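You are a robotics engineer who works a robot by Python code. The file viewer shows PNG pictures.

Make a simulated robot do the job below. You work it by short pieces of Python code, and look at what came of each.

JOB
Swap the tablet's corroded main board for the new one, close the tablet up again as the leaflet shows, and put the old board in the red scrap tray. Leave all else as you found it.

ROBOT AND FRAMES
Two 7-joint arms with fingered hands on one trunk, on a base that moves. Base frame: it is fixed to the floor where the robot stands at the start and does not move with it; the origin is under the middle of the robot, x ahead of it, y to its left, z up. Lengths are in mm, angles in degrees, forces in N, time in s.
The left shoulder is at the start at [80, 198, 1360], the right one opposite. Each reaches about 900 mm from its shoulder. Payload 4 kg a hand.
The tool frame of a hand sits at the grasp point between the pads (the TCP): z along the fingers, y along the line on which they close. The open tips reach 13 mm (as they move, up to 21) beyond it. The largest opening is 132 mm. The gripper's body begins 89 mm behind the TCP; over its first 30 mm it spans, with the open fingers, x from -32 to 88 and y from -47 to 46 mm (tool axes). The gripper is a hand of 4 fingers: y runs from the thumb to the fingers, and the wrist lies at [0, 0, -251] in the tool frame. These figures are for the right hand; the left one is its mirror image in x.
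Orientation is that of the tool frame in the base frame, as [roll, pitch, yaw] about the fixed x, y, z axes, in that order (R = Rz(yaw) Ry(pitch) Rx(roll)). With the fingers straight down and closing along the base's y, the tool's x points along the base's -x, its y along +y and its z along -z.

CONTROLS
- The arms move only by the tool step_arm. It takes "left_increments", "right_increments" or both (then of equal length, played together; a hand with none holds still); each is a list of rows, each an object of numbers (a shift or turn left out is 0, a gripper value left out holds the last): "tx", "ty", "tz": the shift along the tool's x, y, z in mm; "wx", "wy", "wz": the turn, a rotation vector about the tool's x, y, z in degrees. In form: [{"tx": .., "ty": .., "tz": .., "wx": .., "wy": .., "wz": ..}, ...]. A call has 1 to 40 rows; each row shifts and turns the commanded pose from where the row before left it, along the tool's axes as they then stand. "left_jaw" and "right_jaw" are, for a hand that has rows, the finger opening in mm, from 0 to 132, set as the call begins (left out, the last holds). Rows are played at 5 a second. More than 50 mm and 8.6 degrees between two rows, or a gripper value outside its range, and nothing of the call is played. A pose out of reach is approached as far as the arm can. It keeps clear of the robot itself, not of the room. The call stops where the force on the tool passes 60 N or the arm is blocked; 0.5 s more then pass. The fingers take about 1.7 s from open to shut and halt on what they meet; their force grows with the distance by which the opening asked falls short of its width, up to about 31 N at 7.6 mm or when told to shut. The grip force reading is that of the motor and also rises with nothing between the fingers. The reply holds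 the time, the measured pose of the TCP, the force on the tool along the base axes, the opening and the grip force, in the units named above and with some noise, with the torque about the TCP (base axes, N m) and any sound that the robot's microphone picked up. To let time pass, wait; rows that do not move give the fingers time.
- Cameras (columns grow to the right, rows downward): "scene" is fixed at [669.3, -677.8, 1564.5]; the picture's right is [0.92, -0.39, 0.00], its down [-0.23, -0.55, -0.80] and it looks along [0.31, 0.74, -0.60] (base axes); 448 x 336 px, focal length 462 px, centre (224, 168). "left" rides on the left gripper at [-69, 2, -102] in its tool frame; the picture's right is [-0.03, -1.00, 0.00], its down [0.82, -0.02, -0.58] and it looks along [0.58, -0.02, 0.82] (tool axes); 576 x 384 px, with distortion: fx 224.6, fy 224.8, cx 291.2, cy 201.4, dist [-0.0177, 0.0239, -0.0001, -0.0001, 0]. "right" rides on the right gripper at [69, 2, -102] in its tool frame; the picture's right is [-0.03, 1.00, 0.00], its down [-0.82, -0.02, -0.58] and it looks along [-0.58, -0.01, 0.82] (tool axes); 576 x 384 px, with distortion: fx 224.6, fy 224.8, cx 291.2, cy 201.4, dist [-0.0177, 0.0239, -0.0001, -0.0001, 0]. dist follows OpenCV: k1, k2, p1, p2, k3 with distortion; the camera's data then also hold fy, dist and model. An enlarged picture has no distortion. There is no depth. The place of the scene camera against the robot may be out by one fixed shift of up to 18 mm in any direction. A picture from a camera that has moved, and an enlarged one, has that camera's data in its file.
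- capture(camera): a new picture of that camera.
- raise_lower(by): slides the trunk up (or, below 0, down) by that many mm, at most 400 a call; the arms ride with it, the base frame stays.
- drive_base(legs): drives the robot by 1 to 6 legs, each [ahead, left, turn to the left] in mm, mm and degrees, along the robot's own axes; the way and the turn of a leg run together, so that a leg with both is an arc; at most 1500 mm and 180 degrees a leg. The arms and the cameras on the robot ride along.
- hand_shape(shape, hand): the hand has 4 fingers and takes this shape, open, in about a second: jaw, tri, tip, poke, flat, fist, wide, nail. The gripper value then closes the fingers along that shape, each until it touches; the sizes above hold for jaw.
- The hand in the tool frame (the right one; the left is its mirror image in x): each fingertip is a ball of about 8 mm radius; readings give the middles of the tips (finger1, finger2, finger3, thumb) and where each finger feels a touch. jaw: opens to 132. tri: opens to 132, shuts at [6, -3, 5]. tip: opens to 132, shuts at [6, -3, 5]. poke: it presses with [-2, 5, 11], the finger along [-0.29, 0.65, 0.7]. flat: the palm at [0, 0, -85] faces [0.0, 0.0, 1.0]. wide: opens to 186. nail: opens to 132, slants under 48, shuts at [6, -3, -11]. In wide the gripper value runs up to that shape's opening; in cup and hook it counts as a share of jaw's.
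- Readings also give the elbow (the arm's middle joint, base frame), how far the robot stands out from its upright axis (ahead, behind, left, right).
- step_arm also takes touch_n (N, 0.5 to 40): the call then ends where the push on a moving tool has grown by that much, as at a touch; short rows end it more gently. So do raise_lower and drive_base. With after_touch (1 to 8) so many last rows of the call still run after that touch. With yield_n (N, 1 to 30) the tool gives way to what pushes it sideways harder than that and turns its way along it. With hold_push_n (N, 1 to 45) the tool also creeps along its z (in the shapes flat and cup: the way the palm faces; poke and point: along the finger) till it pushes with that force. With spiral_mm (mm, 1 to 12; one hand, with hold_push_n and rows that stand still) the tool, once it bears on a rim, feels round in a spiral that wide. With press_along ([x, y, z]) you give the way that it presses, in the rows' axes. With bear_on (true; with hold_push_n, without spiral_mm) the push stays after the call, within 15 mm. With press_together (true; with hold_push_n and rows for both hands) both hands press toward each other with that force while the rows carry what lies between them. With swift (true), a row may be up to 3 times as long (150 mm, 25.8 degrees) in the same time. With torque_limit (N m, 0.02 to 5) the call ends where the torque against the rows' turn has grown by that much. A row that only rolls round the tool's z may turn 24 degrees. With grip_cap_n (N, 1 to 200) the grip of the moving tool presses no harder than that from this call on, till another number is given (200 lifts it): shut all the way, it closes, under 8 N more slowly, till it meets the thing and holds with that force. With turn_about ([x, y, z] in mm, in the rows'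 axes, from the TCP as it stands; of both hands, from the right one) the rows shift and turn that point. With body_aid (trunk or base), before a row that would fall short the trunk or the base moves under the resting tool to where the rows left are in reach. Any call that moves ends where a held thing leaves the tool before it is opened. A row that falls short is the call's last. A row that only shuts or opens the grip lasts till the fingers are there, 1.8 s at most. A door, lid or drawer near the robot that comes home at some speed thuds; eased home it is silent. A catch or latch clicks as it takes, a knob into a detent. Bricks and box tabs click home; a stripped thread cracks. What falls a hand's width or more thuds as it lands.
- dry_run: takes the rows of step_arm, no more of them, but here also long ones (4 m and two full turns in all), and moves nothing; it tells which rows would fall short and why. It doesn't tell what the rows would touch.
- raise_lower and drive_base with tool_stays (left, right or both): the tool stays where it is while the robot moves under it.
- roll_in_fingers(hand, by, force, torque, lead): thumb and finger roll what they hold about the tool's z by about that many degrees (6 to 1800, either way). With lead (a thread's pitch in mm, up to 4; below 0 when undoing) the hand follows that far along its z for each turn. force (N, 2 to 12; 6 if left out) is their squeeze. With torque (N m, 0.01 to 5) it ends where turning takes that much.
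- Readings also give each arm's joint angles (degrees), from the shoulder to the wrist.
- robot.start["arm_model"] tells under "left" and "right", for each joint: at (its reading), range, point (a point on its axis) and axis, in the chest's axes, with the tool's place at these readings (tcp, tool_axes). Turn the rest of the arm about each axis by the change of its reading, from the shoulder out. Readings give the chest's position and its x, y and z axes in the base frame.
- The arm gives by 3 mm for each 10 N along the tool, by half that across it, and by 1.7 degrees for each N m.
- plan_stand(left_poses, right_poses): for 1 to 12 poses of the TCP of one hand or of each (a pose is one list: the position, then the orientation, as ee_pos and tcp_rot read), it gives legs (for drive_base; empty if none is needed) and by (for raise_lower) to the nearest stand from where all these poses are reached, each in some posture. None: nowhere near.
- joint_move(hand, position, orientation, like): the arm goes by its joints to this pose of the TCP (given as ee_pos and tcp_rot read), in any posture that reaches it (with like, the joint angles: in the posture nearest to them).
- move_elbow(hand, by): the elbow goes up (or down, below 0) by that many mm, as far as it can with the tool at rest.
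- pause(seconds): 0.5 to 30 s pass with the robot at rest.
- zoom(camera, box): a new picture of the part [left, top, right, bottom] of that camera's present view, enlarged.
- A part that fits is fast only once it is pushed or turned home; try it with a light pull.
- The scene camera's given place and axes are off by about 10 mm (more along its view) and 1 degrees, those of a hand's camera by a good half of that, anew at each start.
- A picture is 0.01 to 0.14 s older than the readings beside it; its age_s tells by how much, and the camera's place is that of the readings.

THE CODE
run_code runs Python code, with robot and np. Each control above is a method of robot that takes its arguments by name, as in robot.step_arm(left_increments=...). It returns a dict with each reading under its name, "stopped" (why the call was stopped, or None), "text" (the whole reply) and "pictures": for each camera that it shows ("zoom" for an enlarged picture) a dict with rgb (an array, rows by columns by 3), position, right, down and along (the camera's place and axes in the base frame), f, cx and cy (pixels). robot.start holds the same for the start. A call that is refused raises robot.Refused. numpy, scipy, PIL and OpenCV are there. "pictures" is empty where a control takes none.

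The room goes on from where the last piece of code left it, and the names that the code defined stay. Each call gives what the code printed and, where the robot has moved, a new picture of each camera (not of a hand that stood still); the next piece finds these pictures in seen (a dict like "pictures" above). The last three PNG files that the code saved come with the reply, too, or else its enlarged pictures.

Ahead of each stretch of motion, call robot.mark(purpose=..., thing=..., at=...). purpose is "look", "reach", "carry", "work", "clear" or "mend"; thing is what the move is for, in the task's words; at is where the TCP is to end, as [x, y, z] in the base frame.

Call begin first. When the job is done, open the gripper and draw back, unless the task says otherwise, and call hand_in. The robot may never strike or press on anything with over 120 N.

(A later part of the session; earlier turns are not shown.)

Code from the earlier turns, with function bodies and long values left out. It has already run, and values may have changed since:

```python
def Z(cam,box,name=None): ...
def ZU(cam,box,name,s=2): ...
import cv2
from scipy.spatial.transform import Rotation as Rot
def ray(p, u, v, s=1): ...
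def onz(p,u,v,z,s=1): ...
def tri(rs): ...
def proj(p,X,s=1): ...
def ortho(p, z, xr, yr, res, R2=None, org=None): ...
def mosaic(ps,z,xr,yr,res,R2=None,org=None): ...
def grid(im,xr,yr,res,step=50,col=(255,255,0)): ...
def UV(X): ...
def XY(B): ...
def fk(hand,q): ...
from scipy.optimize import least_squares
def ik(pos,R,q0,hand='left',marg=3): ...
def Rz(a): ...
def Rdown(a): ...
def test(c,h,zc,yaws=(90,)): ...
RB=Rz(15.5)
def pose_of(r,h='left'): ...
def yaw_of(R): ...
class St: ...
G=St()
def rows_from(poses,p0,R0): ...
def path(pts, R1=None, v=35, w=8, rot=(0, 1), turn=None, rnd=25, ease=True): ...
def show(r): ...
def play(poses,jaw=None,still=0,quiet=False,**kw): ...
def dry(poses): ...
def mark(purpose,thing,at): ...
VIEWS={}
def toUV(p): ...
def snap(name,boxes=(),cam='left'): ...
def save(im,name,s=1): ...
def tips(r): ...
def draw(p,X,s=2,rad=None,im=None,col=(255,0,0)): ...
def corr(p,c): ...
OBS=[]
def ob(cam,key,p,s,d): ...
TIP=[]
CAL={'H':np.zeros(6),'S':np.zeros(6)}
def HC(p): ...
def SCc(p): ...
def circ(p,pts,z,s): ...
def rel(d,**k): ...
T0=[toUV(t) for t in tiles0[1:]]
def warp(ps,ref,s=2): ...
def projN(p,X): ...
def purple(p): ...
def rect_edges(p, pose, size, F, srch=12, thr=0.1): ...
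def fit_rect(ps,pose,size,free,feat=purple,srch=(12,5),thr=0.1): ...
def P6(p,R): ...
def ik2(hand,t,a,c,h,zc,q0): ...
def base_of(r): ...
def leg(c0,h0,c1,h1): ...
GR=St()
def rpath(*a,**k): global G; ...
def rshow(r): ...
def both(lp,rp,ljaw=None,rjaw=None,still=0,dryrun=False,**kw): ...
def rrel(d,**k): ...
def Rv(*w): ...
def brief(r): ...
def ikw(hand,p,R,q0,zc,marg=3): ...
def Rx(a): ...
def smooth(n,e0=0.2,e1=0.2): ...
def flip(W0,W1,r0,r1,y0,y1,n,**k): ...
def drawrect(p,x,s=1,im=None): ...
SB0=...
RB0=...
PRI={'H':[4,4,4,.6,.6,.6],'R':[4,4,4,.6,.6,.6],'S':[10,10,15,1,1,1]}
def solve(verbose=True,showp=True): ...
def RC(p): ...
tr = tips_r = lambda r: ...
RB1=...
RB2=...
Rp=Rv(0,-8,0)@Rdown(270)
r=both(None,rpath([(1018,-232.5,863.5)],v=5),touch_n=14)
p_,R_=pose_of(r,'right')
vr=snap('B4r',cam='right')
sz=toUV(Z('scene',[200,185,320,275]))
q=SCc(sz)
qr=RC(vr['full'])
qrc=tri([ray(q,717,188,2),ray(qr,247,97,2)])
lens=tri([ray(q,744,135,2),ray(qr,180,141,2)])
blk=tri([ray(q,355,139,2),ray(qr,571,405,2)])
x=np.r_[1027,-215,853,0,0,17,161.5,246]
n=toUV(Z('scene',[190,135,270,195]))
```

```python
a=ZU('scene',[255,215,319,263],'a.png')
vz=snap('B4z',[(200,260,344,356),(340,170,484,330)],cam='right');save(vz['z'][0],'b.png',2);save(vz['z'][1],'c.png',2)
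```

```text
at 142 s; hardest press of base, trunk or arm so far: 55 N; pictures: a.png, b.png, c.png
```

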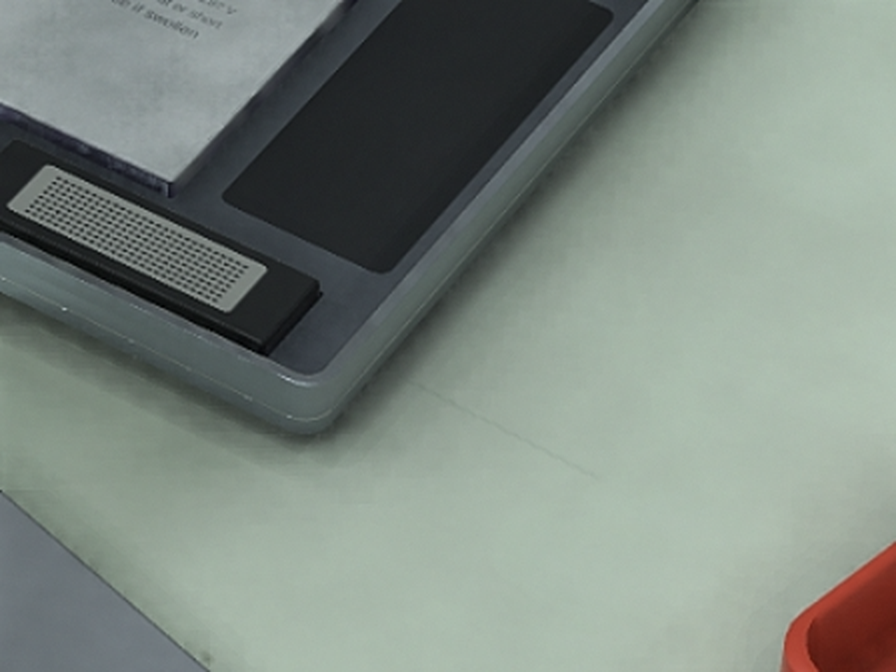

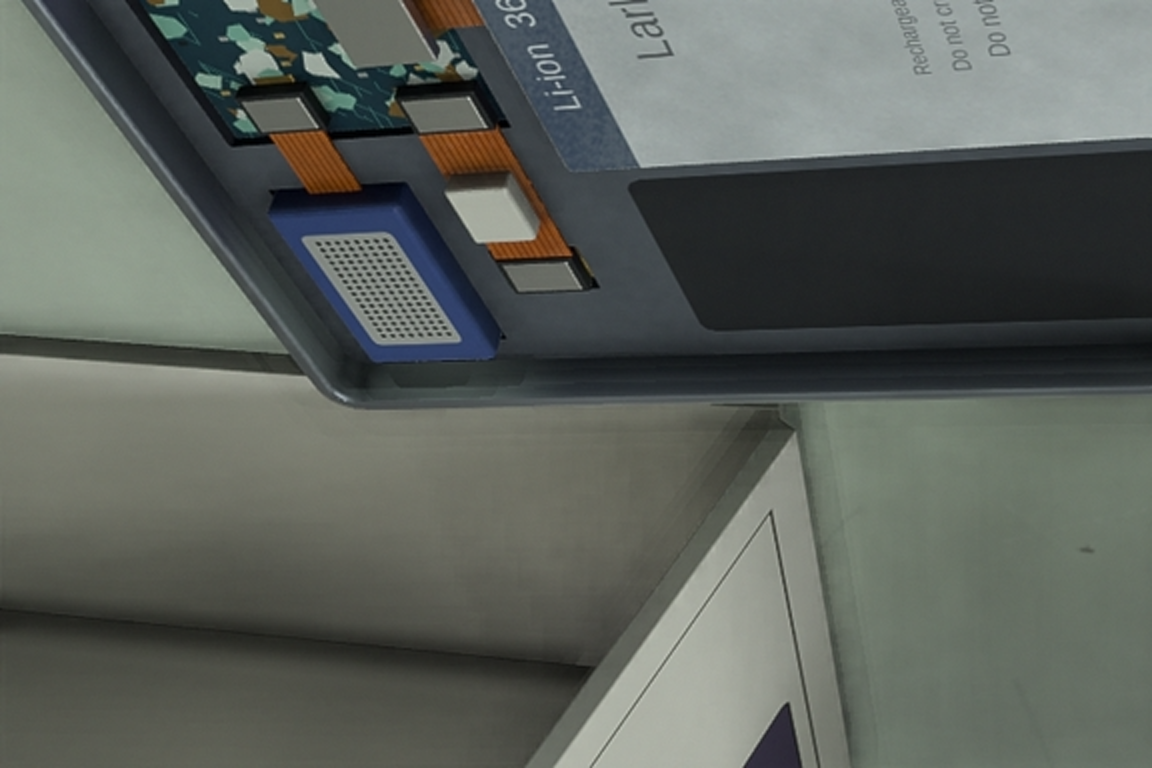

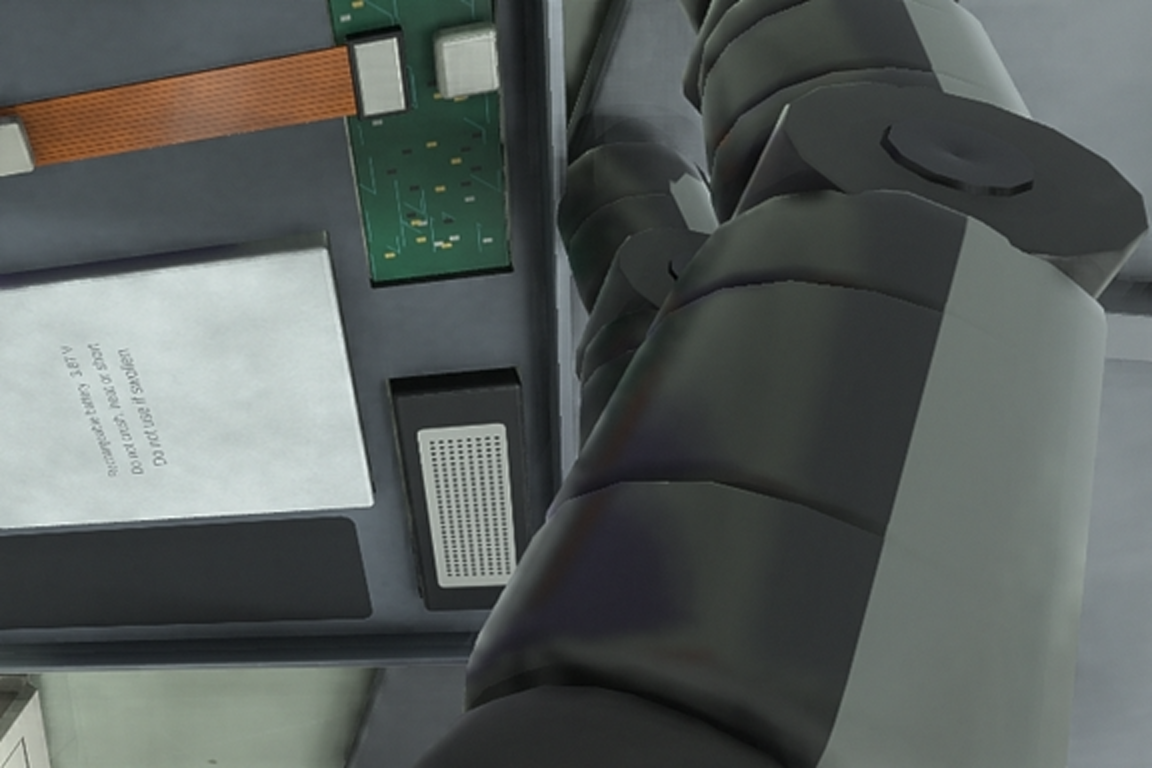

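```python
robot.mark(purpose='mend',thing='tablet body (stand to square it and reach its parts)',at=XY((1010,-235,890)).tolist())
r=both(None,rpath([GR.p+[-5,0,6],(1010,-235,892)],v=10,rnd=6),rjaw=180)
c,h=base_of(r)
r=robot.drive_base(legs=[leg(c,h,(326,-139),25)],tool_stays='both');G.last=r;show(r);rshow(r)
print(base_of(r),UV(r['chest position']),r['left_joint angles'],r['right_joint angles'])
```

```text
t 143.0 stop: None | pos [869.17   0.96 943.2 ] err [0.24 0.87 1.2 ] yaw 262.9 rerr [-0.07 -0.04  0.1 ] | F [-0.39  0.11 -0.5 ] T [-0.03  0.02  0.  ] | w 6.8 gf 22.1
    left_touch: [[-18.2, 13.1, 1.6], [15.0, 6.0, 5.9], [15.3, -2.0, 2.8], [-17.2, -5.8, 0.6]]
    right joints allow a turn about the tool's z of: [190.0, -160.0]
    hardest press of base, trunk or arm so far: 55 N
    stops so far: 3
RIGHT pos [1010.24 -236.89  893.8 ] err [ 0.24 -1.89  1.8 ] yaw 270.0 rerr [-0.   0.3  0. ] | F [-0.09 -0.7   0.2 ] T [ 0.01  0.02 -0.03] | w 178.7 gf 0.1 {}
t 147.2 stop: None | pos [869.08  -3.48 942.3 ] err [ 0.15 -3.57  0.3 ] yaw 262.6 rerr [-0.18 -0.12 -0.2 ] | F [-0.39 -1.03 -0.9 ] T [ 0.02 -0.01 -0.01] | w 6.8 gf 22.5
    left_touch: [[-18.3, 13.5, 2.0], [16.1, 5.2, 5.0], [16.1, -1.7, 3.2], [-17.2, -5.5, 1.5]]
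    hardest press of base, trunk or arm so far: 55 N
    stops so far: 3
RIGHT pos [1010.29 -240.43  891.3 ] err [ 0.29 -5.43 -0.7 ] yaw 269.8 rerr [ 0.4  0.3 -0.2] | F [0.32 0.02 0.7 ] T [-0.    0.02  0.02] | w 178.7 gf 0.1 {}
(array([ 324.55, -139.4 ]), 25.200000000000003) [ 330.53 -139.92 1230.8 ] [-31.3, 30.3, 49.2, 37.3, 119.8, 151.9, -62.9] [19.6, 17.4, 41.8, 62.2, 118.0, 149.7, -56.2]
at 147 s; hardest press of base, trunk or arm so far: 55 N; pictures: scene, right
```

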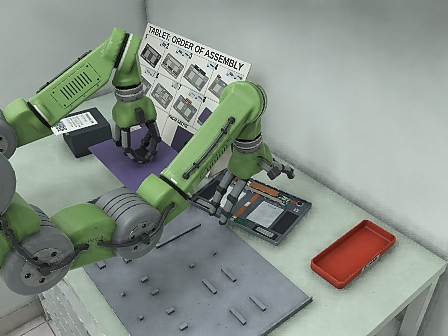

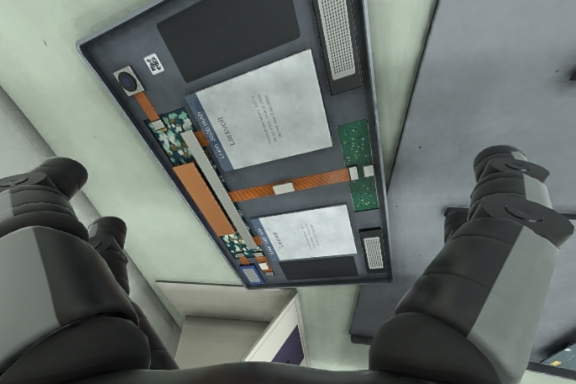

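```python
G.p,G.R=pose_of(G.last);GR.p,GR.R=pose_of(G.last,'right');CH=UV(G.last['chest position']);HD=base_of(G.last)[1]
def plane_ortho(ps,O,R,z,ur,vr_,res):
    # picture: up=+u, left=+v, in the frame (O,R), at height z
    us=ur[1]-(np.arange(int((ur[1]-ur[0])/res))+.5)*res; vs=vr_[1]-(np.arange(int((vr_[1]-vr_[0])/res))+.5)*res
    A,B=np.meshgrid(us,vs,indexing='ij');X=np.stack([A,B,np.full_like(A,z)],-1)@R.T+O
    out=np.zeros(A.shape+(3,),np.uint8);M=np.zeros(A.shape,bool)
    for p in ps:
        uv=(projN(p,X)-.5).astype(np.float32);H,W=p['rgb'].shape[:2]
        m=(uv[...,0]>1)&(uv[...,1]>1)&(uv[...,0]<W-2)&(uv[...,1]<H-2)&((X-p['position'])@p['along']>0)
        out[m]=cv2.remap(p['rgb'],uv[...,0],uv[...,1],cv2.INTER_CUBIC)[m];M|=m
    return out,M
def gridf(im,ur,vr_,res,step=10,col=(255,255,0)):
    im=im.copy()
    for u in np.arange(np.ceil(ur[0]/step)*step,ur[1],step):
        r=int(round((ur[1]-u)/res-.5));cv2.putText(im,'%g'%u,(2,r+4),0,0.38,col,1)
        for v in np.arange(np.ceil(vr_[0]/step)*step,vr_[1],step):
            cv2.drawMarker(im,(int(round((vr_[1]-v)/res-.5)),r),col,cv2.MARKER_CROSS,3,1)
    for v in np.arange(np.ceil(vr_[0]/step)*step,vr_[1],step):
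        cv2.putText(im,'%g'%v,(int((vr_[1]-v)/res)-10,10),0,0.38,col,1)
    return im
# dense SIFT matches between the right views of the body when it lay on the rests
sift=cv2.SIFT_create(contrastThreshold=0.02)
O0=np.array([940.3,-233.1,852.1]);R0=Rv(0,4.3,0.95)
def view_feats(ps,O,R,ur,vr_,res=0.12,z=0):
    im,M=plane_ortho(ps,O,R,z,ur,vr_,res)
    k,d=sift.detectAndCompute(cv2.cvtColor(im,cv2.COLOR_RGB2GRAY),cv2.erode(M.astype(np.uint8),np.ones((9,9))))
    P=np.array([[ur[1]-(q.pt[1]+.5)*res,vr_[1]-(q.pt[0]+.5)*res,z] for q in k])
    return P@R.T+O,d,im
def match(a,b,tol=8):
    m=cv2.BFMatcher().knnMatch(a[1],b[1],k=2)
    return [(x.queryIdx,x.trainIdx) for x,y in m if x.distance<0.75*y.distance and np.linalg.norm(a[0][x.queryIdx]-b[0][x.trainIdx])<tol]
UR,VR=(-85,85),(-127,127)
sets={'B0r':[RC(q) for q in RB0['z']],'B1r':[RC(q) for q in RB1['z']],'B2r':[RC(q) for q in RB2['z']],'S':[SCc(q) for q in SB0['z']]}
FE={k:view_feats(ps,O0,R0,UR,VR) for k,ps in sets.items()}
for a,b in [('B0r','B1r'),('B1r','B2r'),('B0r','B2r'),('S','B1r'),('S','B2r')]:
    m=match(FE[a],FE[b]);T=[]
    for i,j in m:
        oa,ob_=sets[a][0]['position'],sets[b][0]['position'];da=FE[a][0][i]-oa;db=FE[b][0][j]-ob_
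        X,e=tri([(oa,da/np.linalg.norm(da)),(ob_,db/np.linalg.norm(db))]);T.append(np.r_[R0.T@(X-O0),e[0]])
    T=np.array(T);bd=T[(T[:,0]>40)];bt=T[(T[:,0]<25)&(T[:,0]>-45)&(abs(T[:,1])<75)&(abs(T[:,1])>30)]
    print(a,b,len(m),'board',len(bd),np.median(bd[:,2:],0),'bat',len(bt),np.median(bt[:,2:],0) if len(bt) else None)
save(gridf(cv2.resize(FE['B0r'][2],None,fx=.6,fy=.6,interpolation=cv2.INTER_AREA),UR,VR,0.2),'a.png')
```

```text
B0r B1r 864 board 443 [0.02 1.6 ] bat 149 [3.94 1.27]
B1r B2r 463 board 360 [-2.5   0.18] bat 26 [0.55 0.4 ]
B0r B2r 335 board 231 [6.76 1.06] bat 20 [6.68 1.37]
S B1r 413 board 300 [-7.49  1.  ] bat 37 [-0.99  0.69]
S B2r 233 board 190 [-4.5   1.27] bat 11 [-0.58  0.66]
at 147 s; hardest press of base, trunk or arm so far: 55 N; pictures: a.png
```

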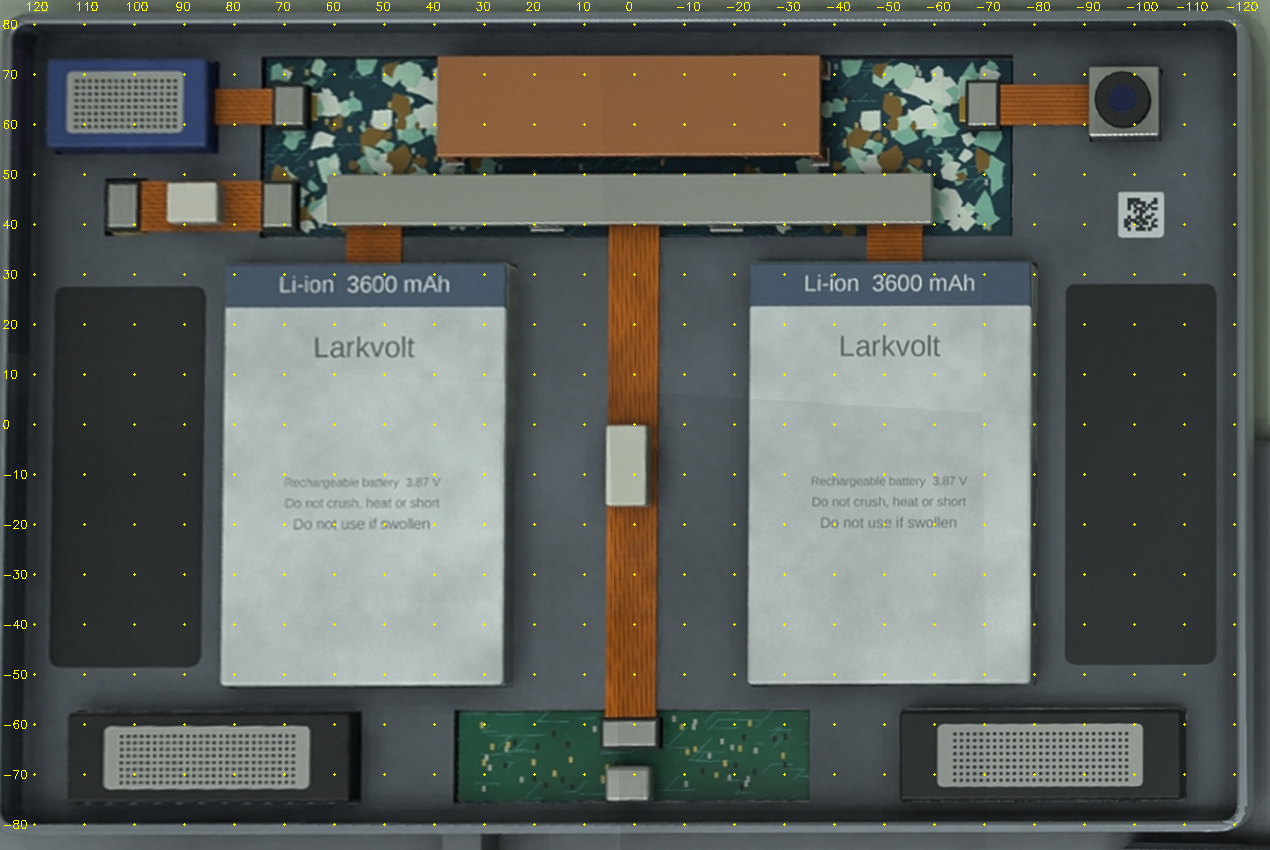

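```python
import scipy.sparse as sp
def camM(p): return np.stack([p['right'],p['down'],p['along']],1)
def orthon(M):
    u,_,vt=np.linalg.svd(M);return u@vt
VW={}   # key -> (cam,pos,M)
TRK=[]  # list of [(key,dcam)],weight
def regview(key,cam,p): VW[key]=(cam,np.array(p['position'],float),orthon(camM(p)))
def dcam_from(pc,X): d=camM(pc).T@(X-pc['position']);return d/np.linalg.norm(d)
for n,cam,key,p,u,v,s in OBS: regview(key,cam,p)
for n in sorted({o[0] for o in OBS}):
    t=[]
    for o in OBS:
        if o[0]==n:
            a,d=ray(o[3],o[4],o[5],o[6]);t.append((o[2],camM(o[3]).T@d))
    if len(t)>1: TRK.append((t,1.0,n))
regview('B1r','R',RB1['full']);regview('B2r','R',RB2['full'])
rng=np.random.default_rng(0)
def tracks_from(keys,FE,sets,base,nmax=120,tag=''):
    T={}
    for k in keys:
        if k==base: continue
        for i,j in match(FE[base],FE[k]): T.setdefault(i,[(base,dcam_from(sets[base][0],FE[base][0][i]))]).append((k,dcam_from(sets[k][0],FE[k][0][j])))
    ids=list(T);cells={}
    for i in ids: cells.setdefault(tuple((FE[base][0][i][:2]//8).astype(int)),[]).append(i)
    out=[]
    for c,l in cells.items():
        l.sort(key=lambda i:-len(T[i]));out+=[(T[i],1.0,tag) for i in l[:2]]
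    return out
TRK+=tracks_from(['B0r','B1r','B2r','S'],FE,sets,'B1r',tag='fr0')
print(len(TRK))
KV={}
def BA(verbose=True):
    keys=sorted(k for k in VW if VW[k][0]!='S');allk=list(VW)
    ti=np.array([i for i,(t,w,n) in enumerate(TRK) for _ in t]);ki=np.array([allk.index(k) for t,w,n in TRK for k,_ in t]);D=np.array([d for t,w,n in TRK for _,d in t])
    def un(x): return {'H':x[:6],'S':x[6:12],'R':x[12:18]},dict(zip(keys,x[18:].reshape(-1,6)))
    def f(x,ret=False):
        C,K=un(x);Os=[];Ms=[]
        for k in allk:
            cam,pos,M=VW[k];c=C[cam]+(K[k] if cam!='S' else 0);Os.append(pos+M@c[:3]);Ms.append(M@Rot.from_rotvec(np.radians(c[3:])).as_matrix())
        O=np.array(Os)[ki];d=np.einsum('nij,nj->ni',np.array(Ms)[ki],D);d/=np.linalg.norm(d,axis=1)[:,None]
        Pm=np.eye(3)-d[:,:,None]*d[:,None,:]
        w=np.array([0.4 if VW[k][0]=='S' else 1 for k in allk])[ki]
        A=np.zeros((len(TRK),3,3));b=np.zeros((len(TRK),3));np.add.at(A,ti,Pm*(w*w)[:,None,None]);np.add.at(b,ti,np.einsum('nij,nj->ni',Pm,O)*(w*w)[:,None])
        X=np.linalg.solve(A+1e-9*np.eye(3),b[...,None])[...,0]
        e=np.einsum('nij,nj->ni',Pm,X[ti]-O)
        if ret: return X,e
        r=[(e*w[:,None]).ravel()/0.12]
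        for cam,key,p,u,v,s,Xt in TIP:
            q=corr(p,C[cam]); dd=(Xt-q['position'])@q['along'];r.append((proj(q,Xt,s)-(u,v))/s/q['f']*dd/0.8)
        for c in PRI: r.append(C[c]/PRI[c])
        for k in keys: r.append(K[k]/[.7,.7,.7,.12,.12,.12])
        return np.concatenate(r)
    x0=np.r_[CAL['H'],CAL['S'],CAL['R'],np.concatenate([KV.get(k,np.zeros(6)) for k in keys])]
    nobs=len(ti)*3
    def loss(z):
        rho=np.stack([z,np.ones_like(z),np.zeros_like(z)]);t=1+z[:nobs]/2
        rho[0,:nobs]=2*np.log(t);rho[1,:nobs]=1/t;rho[2,:nobs]=-0.5/t**2;return rho
    s=least_squares(f,x0,loss='soft_l1',f_scale=2,max_nfev=30);s=least_squares(f,s.x,loss=loss,max_nfev=40)
    C,K=un(s.x);CAL.update({k:v.copy() for k,v in C.items()});KV.clear();KV.update({k:v.copy() for k,v in K.items()})
    X,e=f(s.x,True)
    if verbose: print(C);print(K);print('med err',np.median(np.linalg.norm(e,axis=1)),np.percentile(np.linalg.norm(e,axis=1),90))
    return X
XT=BA()
for (t,w,n),X in zip(TRK,XT):
    if n in('knob','cn','s4','s5','b_qr','b_lens','nl++','b_spk'): print(n,X)
```

```text
403
{'H': array([-6.18,  1.15,  2.68, -0.4 ,  0.41,  0.5 ]), 'S': array([ 4.55,  7.83, 13.03,  0.91, -0.58,  0.2 ]), 'R': array([ 5.31,  2.99, -0.01, -0.48, -0.01, -0.11])}
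{'B0r': array([-0.12,  0.05, -1.45,  0.02, -0.01,  0.03]), 'B1r': array([ 0.3 ,  0.64,  0.91, -0.11,  0.02, -0.07]), 'B2r': array([-0.02, -0.6 ,  0.53,  0.07, -0.01,  0.03]), 'v0': array([-0.85,  0.24,  0.3 ,  0.  , -0.04,  0.02]), 'v1': array([-0.18,  0.17,  0.02, -0.06, -0.02, -0.07]), 'v2': array([ 0.27,  0.82,  0.01, -0.05,  0.02,  0.  ])}
med err 0.04269826830548315 0.42347906391975176
b_lens [1005.95 -329.94  850.88]
b_qr [ 983.74 -333.4   849.06]
b_spk [1002.27 -132.77  851.2 ]
cn [ 808.96 -286.15  851.  ]
knob [1059.08 -221.41  869.8 ]
nl++ [ 808.68 -330.9   850.88]
s4 [ 768.46 -366.83  844.06]
s5 [ 841.38 -305.45  844.41]
at 147 s; hardest press of base, trunk or arm so far: 55 N; pictures: none, as the robot has not moved
```

```python
def VC(key,p): 
    cam=VW[key][0];return corr(p,CAL[cam]+(KV.get(key,0) if cam!='S' else 0))
Xf=np.array([X for (t,w,n),X in zip(TRK,XT) if n=='fr0' and len(t)>=3]);L=(Xf-O0)@R0
def fitplane(P):
    A=np.c_[P[:,:2],np.ones(len(P))];w=np.ones(len(P))
    for i in range(10):
        c=np.linalg.lstsq(A*w[:,None],P[:,2]*w,rcond=None)[0];e=P[:,2]-A@c;w=1/np.sqrt(1+(e/0.15)**2)
    return c
reg={'board':(L[:,0]>51)&(abs(L[:,1])>40)&(abs(L[:,1])<62),'bat':(L[:,0]<31)&(L[:,0]>-48)&(abs(L[:,1])<75)&(abs(L[:,1])>28),'sub':(L[:,0]<-58)&(abs(L[:,1])<32)&(abs(L[:,1])>8),'qr':(abs(L[:,0]-42)<5)&(abs(L[:,1]+101)<5),'spk':(L[:,0]>58)&(L[:,1]>90),'bspk':(L[:,0]<-58)&(abs(L[:,1])>60)}
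cb=fitplane(L[reg['bat']]);print(cb,np.degrees(cb[:2]))
for k,m in reg.items(): print(k,m.sum(),np.median(L[m,2]-L[m,:2]@cb[:2]).round(2),np.median(L[m,:2],0))
```

```text
[-0.01  0.    3.95] [-0.52  0.18]
board 34 -0.34 [ 60.73 -44.42]
bat 33 3.94 [ 16.24 -39.16]
sub 17 -0.15 [-65.9  -10.71]
qr 7 0.79 [  42.39 -101.98]
spk 4 3.96 [ 61.32 105.85]
numpy/_core/_methods.py:136: RuntimeWarning: invalid value encountered in divide
  ret = um.true_divide(
bspk 0 nan [nan nan]
at 147 s; hardest press of base, trunk or arm so far: 55 N; pictures: none, as the robot has not moved
```

```python
O1=O0+R0@[0,0,0.8];R1_=R0@Rv(0.18,0.52,0)
sets={'B0r':[VC('B0r',q) for q in RB0['z']],'B1r':[VC('B1r',q) for q in RB1['z']],'B2r':[VC('B2r',q) for q in RB2['z']],'S':[SCc(q) for q in SB0['z']]}
def regz(u,v):
    if 51<u<73 and 41<abs(v)<63: return -1.1,'board'
    if -50<u<30 and 27<abs(v)<76: return 3.15,'batL' if v>0 else 'batR'
    if -74<u<-58 and 8<abs(v)<33: return -0.95,'sub'
    if abs(u-42)<6 and abs(v+101.5)<6: return 0.0,'qr'
    if -74<u<-59 and 58<abs(v)<105: return None,'bspk'
    return None,None
MOD=[]
for k in ('B0r','B1r'):
    P,d,_=view_feats(sets[k],O1,R1_,UR,VR,z=1.5);o=R1_.T@(sets[k][0]['position']-O1);Pl=(P-O1)@R1_
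    for p_,d_ in zip(Pl,d):
        z,n=regz(*p_[:2])
        if z is not None: MOD.append((o+(p_-o)*(z-o[2])/(p_[2]-o[2]),d_,n))
print(len(MOD))
def locate(ps,O,R,use=('board','batL','batR','sub','qr'),free=(0,1,2,3,4,5),tol=12,mod=None):
    mod=[m for m in (mod or MOD) if m[2] in use];MP=np.array([m[0] for m in mod]);MD=np.array([m[1] for m in mod])
    P,d,_=view_feats(ps,O,R,UR,VR,z=1.5);Pl=(P-O)@R
    mm=cv2.BFMatcher().knnMatch(d,MD,k=3)
    pr_=[(x[0].queryIdx,x[0].trainIdx) for x in mm if x[0].distance<0.7*x[2].distance and np.linalg.norm(Pl[x[0].queryIdx,:2]-MP[x[0].trainIdx,:2])<tol]
    o=ps[0]['position'];D=np.array([P[i]-o for i,j in pr_]);D/=np.linalg.norm(D,axis=1)[:,None];Q=MP[[j for i,j in pr_]]
    def un(y):
        x=np.zeros(6);x[list(free)]=y;return O+x[:3],Rv(*x[3:])@R
    def f(y):
        O_,R_=un(y);return np.cross(Q@R_.T+O_-o,D).ravel()
    s=least_squares(f,np.zeros(len(free)),loss='soft_l1',f_scale=0.3);s=least_squares(f,s.x,loss='cauchy',f_scale=0.1)
    e=np.linalg.norm(s.fun.reshape(-1,3),axis=1);O_,R_=un(s.x)
    print('locate n',len(e),'inl',(e<0.3).sum(),'med %.2f'%np.median(e),O_,Rot.from_matrix(R_).as_rotvec(degrees=True))
    return O_,R_
def tiles(cam,X,size=144,maxn=12):
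    # zoom tiles that cover the world points X in the present view
    full=toUV(robot.capture(camera=cam)['pictures'][cam]);fc=corr(full,CAL[{'right':'R','left':'H','scene':'S'}[cam]])
    H,W=full['rgb'].shape[:2];q=dict(fc);uv=projN(q,np.array(X));lo=np.maximum(uv.min(0)-4,0);hi=np.minimum(uv.max(0)+4,[W,H])
    w=size;h=size*H/W;out=[]
    nx=max(1,int(np.ceil((hi[0]-lo[0]-8)/(w-8))));ny=max(1,int(np.ceil((hi[1]-lo[1]-8)/(h-8))))
    for cy in (np.linspace(lo[1]+h/2,hi[1]-h/2,ny) if ny>1 else [(lo[1]+hi[1])/2]):
        for cx in (np.linspace(lo[0]+w/2,hi[0]-w/2,nx) if nx>1 else [(lo[0]+hi[0])/2]):
            x0=int(np.clip(cx-w/2,0,W-w));y0=int(np.clip(cy-h/2,0,H-h));out.append(toUV(Z(cam,[x0,y0,int(x0+w),int(y0+h)])))
    return full,out
def corners(O,R,u=(-82,82),v=(-124,124)): return [O+R@[a,b,0] for a in u for b in v]
Og=np.array([1028.5,-208,847]);Rg=Rz(12.7)
fl,tl=tiles('right',corners(Og,Rg));print(len(tl))
Of,Rf=locate([RC(q) for q in tl],Og,Rg)
fs,ts=tiles('scene',corners(Og,Rg),75)
locate([SCc(q) for q in ts],Of,Rf,free=(0,1,5))
im,_=plane_ortho(sets['B0r'][3:]+sets['B0r'][:3],O1,R1_,3.15,UR,VR,0.2);save(gridf(im,UR,VR,0.2),'a.png')
```

```text
5015
12
locate n 1024 inl 904 med 0.08 [1026.58 -211.38  847.97] [ 0.37  1.13 16.38]
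locate n 130 inl 107 med 0.13 [1026.68 -210.55  847.97] [ 0.37  1.13 16.29]
at 147 s; hardest press of base, trunk or arm so far: 55 N; pictures: a.png
```

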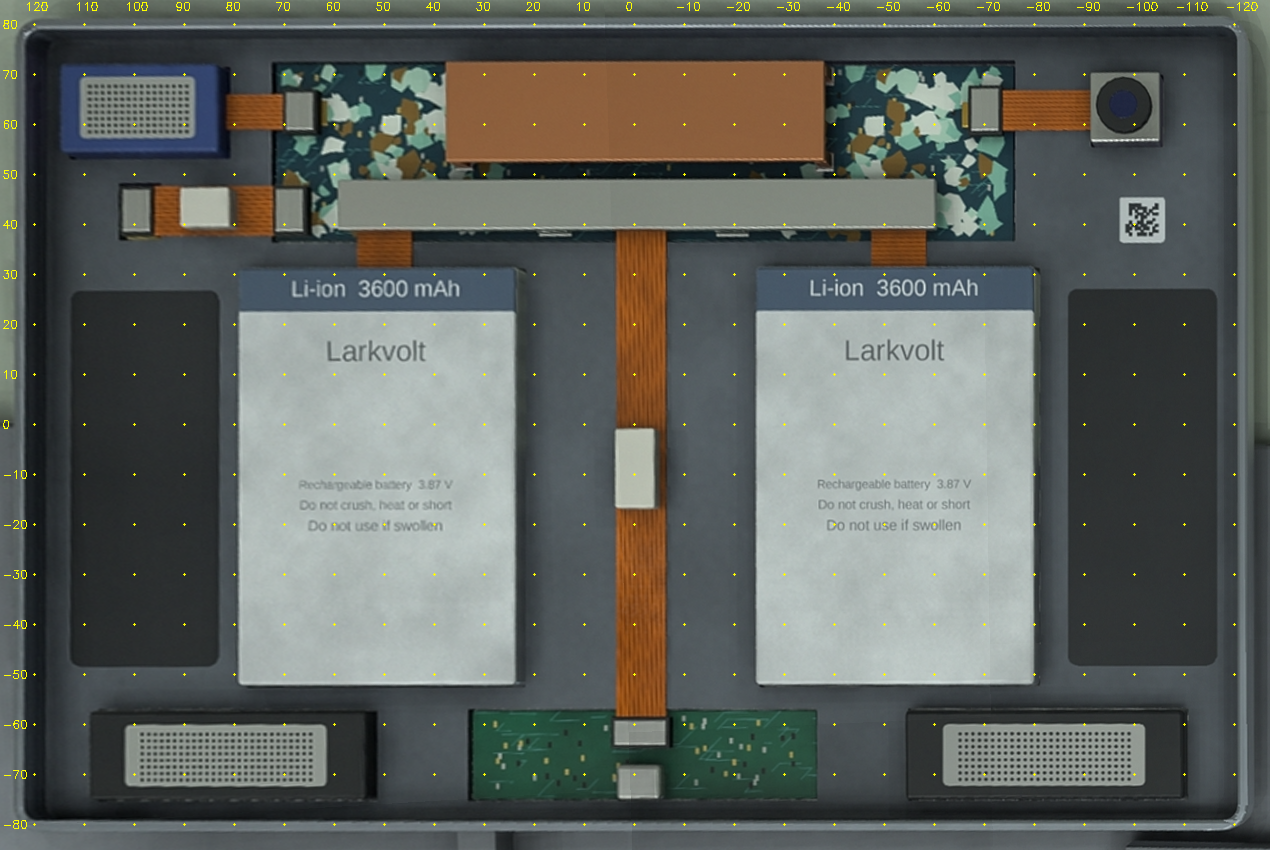

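```python
def rmark(purpose,thing,at): robot.mark(purpose=purpose,thing=thing,at=[float(x) for x in XY(at)])
def rs(r):
    p,R=pose_of(r,'right');e=Rot.from_matrix(R@GR.R.T).as_rotvec(degrees=True)
    F=RB.T@np.array(r.get('right_mean force',r['right_ft_force']));FL=RB.T@np.array(r.get('left_mean force',r['left_ft_force']))
    print('t',r['time_s'],'| R',p,'err',p-GR.p,'rerr',e,'F',F,'T',RB.T@np.array(r['right_ft_torque']),'w',r['right_grip_width'],'gf',r['right_grip_force'],'| LF',FL,'| touch',r.get('right_touch'))
    for l in r['text'].split('\n'):
        k=l.split(':')[0]
        if k not in robot.start and not k.startswith(('right_','left_','left joints','right joints','hardest','stops so far')): print('   !',l)
def rplay(rp,jaw=None,still=0,**kw):
    rp=list(rp);rp+=[rp[-1] if rp else (GR.p,GR.R)]*still
    if jaw is not None: kw['right_jaw']=float(jaw)
    r=robot.step_arm(right_increments=rows_from(rp,GR.p,GR.R),**kw);G.last=r;G.log.append(r)
    if r['stopped'] or 'hold_push_n' in kw or 'yield_n' in kw:
        GR.p=pose_of(r,'right')[0]
        if r['stopped'] and 'measured one' in r['stopped']: GR.R=pose_of(r,'right')[1]
        else: GR.R=rp[-1][1].copy()
    else: GR.p,GR.R=rp[-1][0].copy(),rp[-1][1].copy()
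    rs(r);return r
def rdry(rp):
    t=robot.dry_run(right_increments=rows_from(rp,GR.p,GR.R))['text'].split('\n')[0];print(len(rp),t);return 'every row is in reach' in t
pg=Of+Rf@[0,-50,0];Rg=Rdown(286.35)
rp=rpath([(pg[0],pg[1],885),(pg[0],pg[1],853)],Rg,v=14,w=3.5,rot=(0,0.7),rnd=15)
rmark('mend','tablet body (square it on the bench)',(pg[0],pg[1],843))
if rdry(rp):
    r=rplay(rp,jaw=175)
    r=rplay(rpath([(pg[0],pg[1],836)],v=2.5,ease=False),touch_n=2.5)
```

```text
13 every row is in reach
t 150.8 | R [1039.64 -256.98  854.5 ] err [-1.03  2.37  1.5 ] rerr [ 0.03 -0.1  -0.05] F [-0.3  -0.33  0.3 ] T [ 0.01 -0.03  0.02] w 174.3 gf 0.0 | LF [-0.45 -0.5  -0.4 ] | touch None
t 153.1 | R [1039.13 -257.67  840.6 ] err [0. 0. 0.] rerr [ 0.07  0.12 -0.15] F [ 0.1  -0.03  1.2 ] T [-0.01  0.11  0.03] w 174.1 gf 0.1 | LF [-1.   0.9 -0.3] | touch [None, [-20.6, 98.7, -3.0], None, None]
   ! stopped in row 7 (right hand): the force on the tool changed by as much as was asked; the commanded pose now lies on the row's line, as far along as the tool got
at 153 s; hardest press of base, trunk or arm so far: 55 N; pictures: scene, right
```

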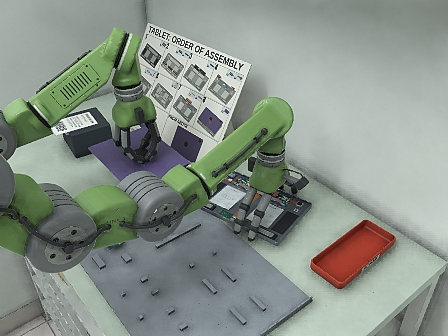

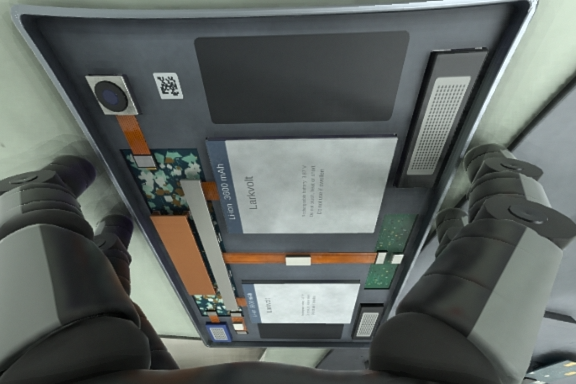

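```python
r=rplay(rrel((1.2,0.3,2.8)),jaw=153,still=5)
print(r['right_fingertips'])
pm,Rm=pose_of(r,'right')
fl,tl=tiles('right',corners(Of,Rf,v=(-110,60)),180)
Of,Rf=locate([RC(q) for q in tl],Of,Rf)
print('TCP in frame',Rf.T@(pm-Of))
```

```text
t 154.7 | R [1041.17 -257.82  845.6 ] err [ 0.83 -0.45  2.2 ] rerr [ 0.08 -0.29 -0.15] F [-1.24 -0.43  3.22] T [-0.08 -0.05  0.03] w 156.0 gf 19.8 | LF [ 0.15 -0.09 -0.54] | touch [[18.0, 82.3, -8.0], [-17.5, 82.2, -9.4], [-17.6, -79.7, -4.9], [17.5, -80.1, -5.1]]
[[18.7, 87.2, -3.9], [-17.6, 87.1, -3.9], [-18.1, -85.3, -2.4], [18.5, -85.2, -2.2]]
locate n 1172 inl 1066 med 0.06 [1027.77 -212.33  847.04] [ 0.23  1.01 16.69]
TCP in frame [ -0.2  -47.42  -1.13]
at 155 s; hardest press of base, trunk or arm so far: 55 N; pictures: scene, right, 374_zoom.png, 375_zoom.png, 376_zoom.png
```

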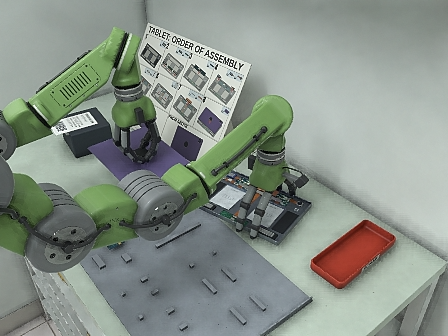

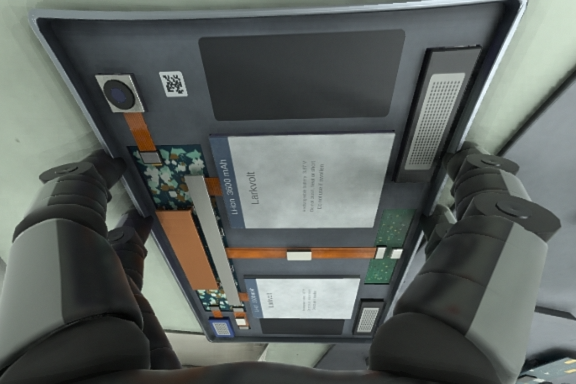

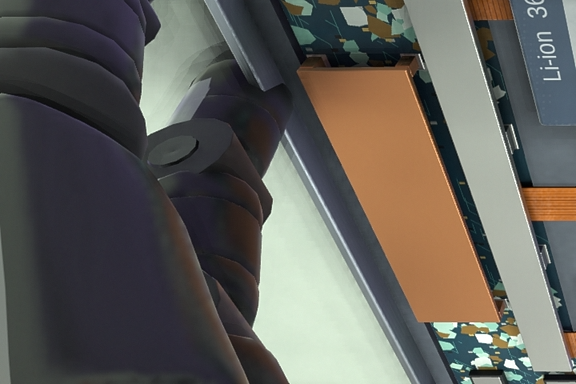

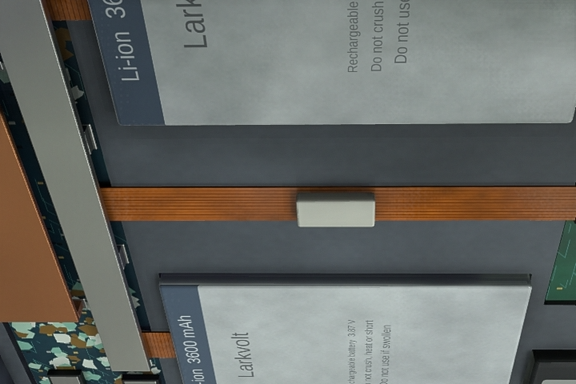

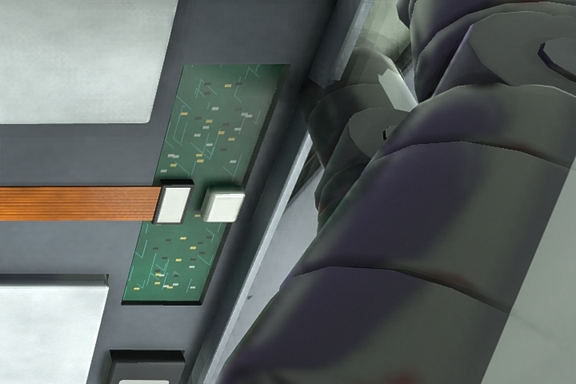

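```python
rmark('mend','tablet body (square it on the bench)',(1033.3,-290.4,845))
off=GR.p-pm
rp=rpath([np.array([1036,-275,pm[2]])+off,np.array([1033.6,-290.4,pm[2]-0.3])+off],Rz(-16.9)@GR.R,v=4,w=2.2)
r=rplay(rp,still=2)
fl,tl=tiles('right',corners(np.array([1033.5,-243,846.5]),Rz(0),v=(-110,60)),180)
Of,Rf=locate([RC(q) for q in tl],np.array([1033.5,-243,846.5]),Rz(0))
save(fl,'a.png')
```

```text
t 157.8 | R [1034.97 -287.65  843.3 ] err [2.21 2.31 0.2 ] rerr [ 0.1  -0.4   0.35] F [0.32 2.06 3.62] T [-0.03 -0.15  0.28] w 161.6 gf 30.8 | LF [-0.16  0.12 -0.55] | touch [[17.6, 81.4, -5.6], [-18.5, 81.9, -6.2], [-18.1, -79.5, -5.4], [18.2, -80.9, -4.9]]
locate n 1110 inl 923 med 0.08 [1034.06 -240.06  845.73] [ 0.16 -0.15  0.27]
at 158 s; hardest press of base, trunk or arm so far: 55 N; pictures: scene, right, a.png
```

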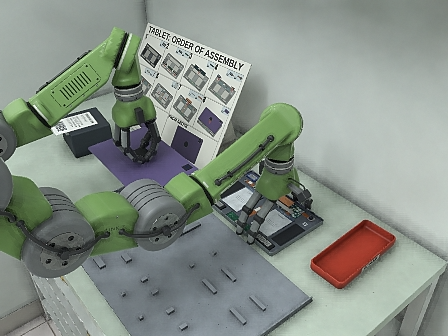

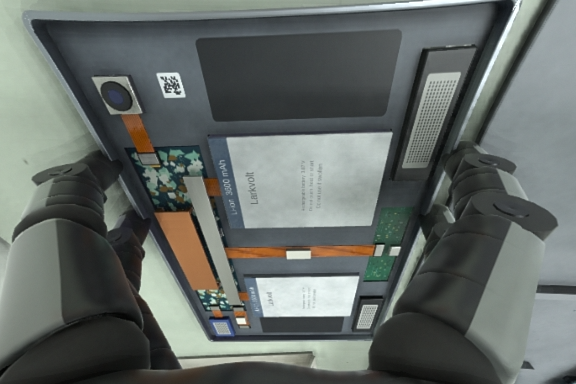

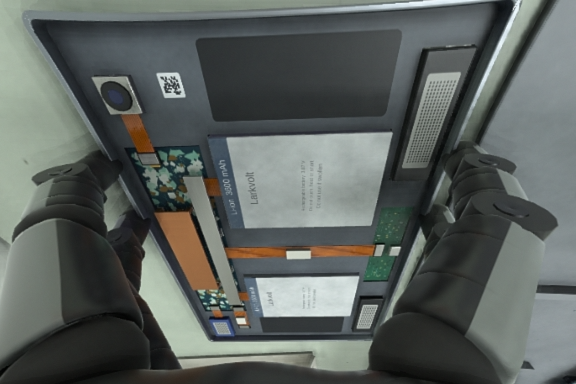

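```python
import inspect
ps=[robot.capture(camera=c)['pictures'][c] for c in ('scene','left','right')]
save(ps[0]['rgb'],'a.png',2);save(ps[1]['rgb'],'b.png',1.6);save(ps[2]['rgb'],'c.png',1.6)
print(G.last['text'])
```

```text
time_s: 157.8
left_ee_pos: [839.7, 229.9, 942.9]
left_tcp_rot: [-177.7, -3.0, -81.9]
left_ft_force: [0.1, -0.6, -0.7]
left_mean force: [-0.19, 0.07, -0.55]
left_ft_torque: [0.0, -0.01, -0.02]
left_grip_width: 6.8
left_grip_force: 21.8
left_shape: jaw
left_fingertips: [[-18.3, 14.1, 2.5], [18.0, 6.9, 4.0], [18.1, -3.2, 3.7], [-21.3, -5.4, 2.4]]
left_touch: [[-18.3, 13.7, 2.5], [16.1, 5.7, 5.2], [16.2, -1.7, 2.1], [-16.9, -6.2, 1.2]]
left_joint angles: [-31.3, 30.3, 49.2, 37.3, 119.8, 151.9, -62.9]
left_elbow: [537.6, 196.4, 1089.9]
right_ee_pos: [1074.2, -0.6, 843.3]
right_tcp_rot: [-179.6, 0.1, -74.7]
right_ft_force: [-0.2, 2.5, 2.7]
right_mean force: [-0.24, 2.07, 3.62]
right_ft_torque: [0.01, -0.15, 0.28]
right_grip_width: 161.6
right_grip_force: 30.8
right_shape: wide
right_fingertips: [[17.8, 86.5, -3.1], [-17.6, 87.1, -3.9], [-18.8, -85.6, -2.6], [17.5, -85.7, -3.8]]
right_touch: [[17.6, 81.4, -5.6], [-18.5, 81.9, -6.2], [-18.1, -79.5, -5.4], [18.2, -80.9, -4.9]]
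right_joint angles: [25.2, 30.6, 28.1, 50.7, 126.4, 139.8, -53.8]
right_elbow: [782.3, -81.6, 1028.7]
right joints allow a turn about the tool's z of: [230.0, -130.0]
trunk travel left (down, up): [-640.0, 200.0]
robot x, y, heading: [350.0, -47.7, 40.7]
stands out: [678.0, 275.0, 290.0, 521.0]
chest position: [355.5, -47.2, 1230.9]
chest axes: [[0.7625, 0.647, -0.0029], [-0.647, 0.7625, 0.001], [0.0029, 0.0011, 1.0]]
hardest press of base, trunk or arm so far: 55 N
stops so far: 3
at 158 s; hardest press of base, trunk or arm so far: 55 N; pictures: a.png, b.png, c.png
```

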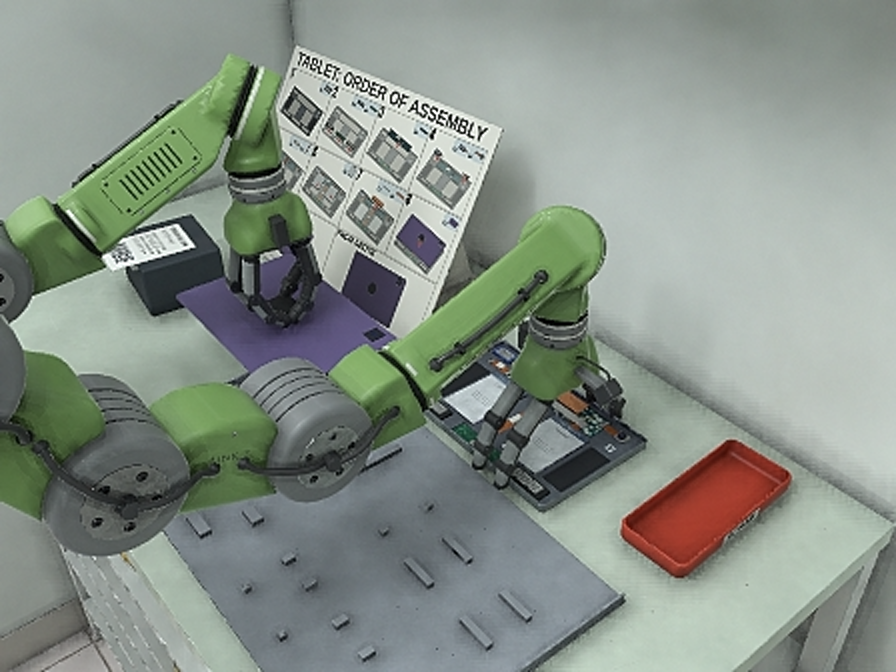

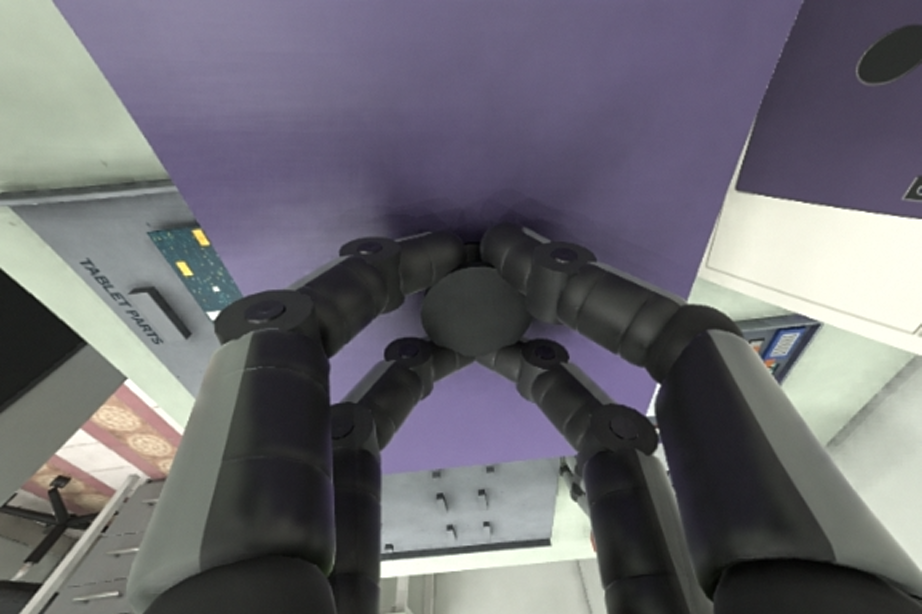

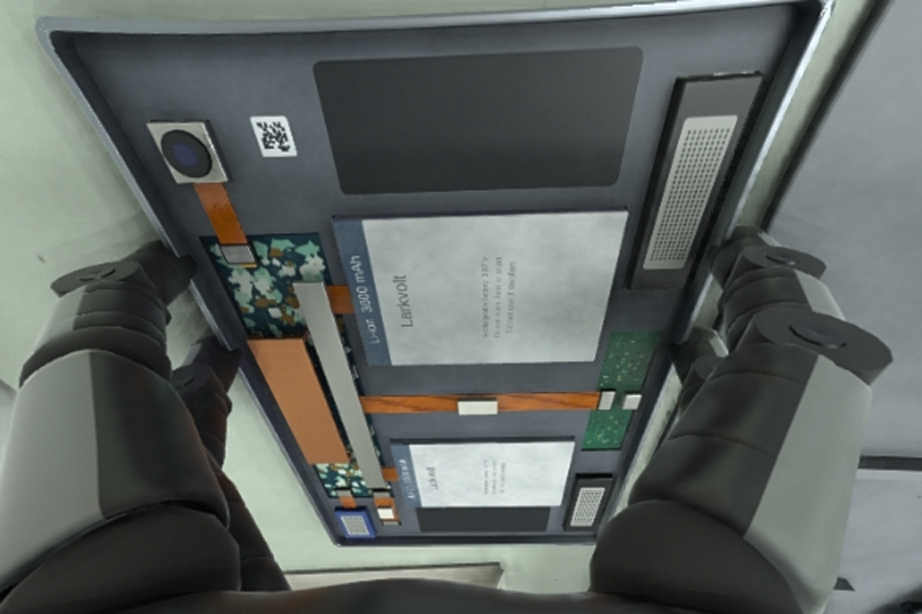

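```python
z=Z('scene',[135,20,255,110]);save(z['rgb'],'a.png',2)
z=Z('scene',[135,80,255,170]);save(z['rgb'],'b.png',2)
print(type(T0),len(T0), list(VIEWS.keys()))
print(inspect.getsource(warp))
print(sets.keys() if hasattr(sets,'keys') else len(sets))
im,M=plane_ortho([SCc(t) for t in T0] if 'position' in T0[0] else T0,np.array([0,0,0.]),np.eye(3),848,(600,960),(-520,40),0.5)
save(gridf(im,(600,960),(-520,40),0.5,step=50),'c.png')
```

```text
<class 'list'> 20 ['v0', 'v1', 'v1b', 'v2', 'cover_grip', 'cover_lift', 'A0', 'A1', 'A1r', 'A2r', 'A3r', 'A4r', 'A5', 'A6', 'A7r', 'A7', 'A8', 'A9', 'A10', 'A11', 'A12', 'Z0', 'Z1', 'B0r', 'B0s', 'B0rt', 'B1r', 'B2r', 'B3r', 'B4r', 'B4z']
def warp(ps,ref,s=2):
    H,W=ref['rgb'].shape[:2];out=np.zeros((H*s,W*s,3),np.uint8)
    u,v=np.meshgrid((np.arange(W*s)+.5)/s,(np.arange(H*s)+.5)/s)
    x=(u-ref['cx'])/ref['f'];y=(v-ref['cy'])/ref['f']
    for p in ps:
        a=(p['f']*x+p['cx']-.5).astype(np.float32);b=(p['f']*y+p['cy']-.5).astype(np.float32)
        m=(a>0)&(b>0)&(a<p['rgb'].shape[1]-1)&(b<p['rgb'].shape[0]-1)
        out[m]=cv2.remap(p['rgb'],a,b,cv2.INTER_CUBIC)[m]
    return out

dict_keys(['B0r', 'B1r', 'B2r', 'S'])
at 158 s; hardest press of base, trunk or arm so far: 55 N; pictures: a.png, b.png, c.png
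```

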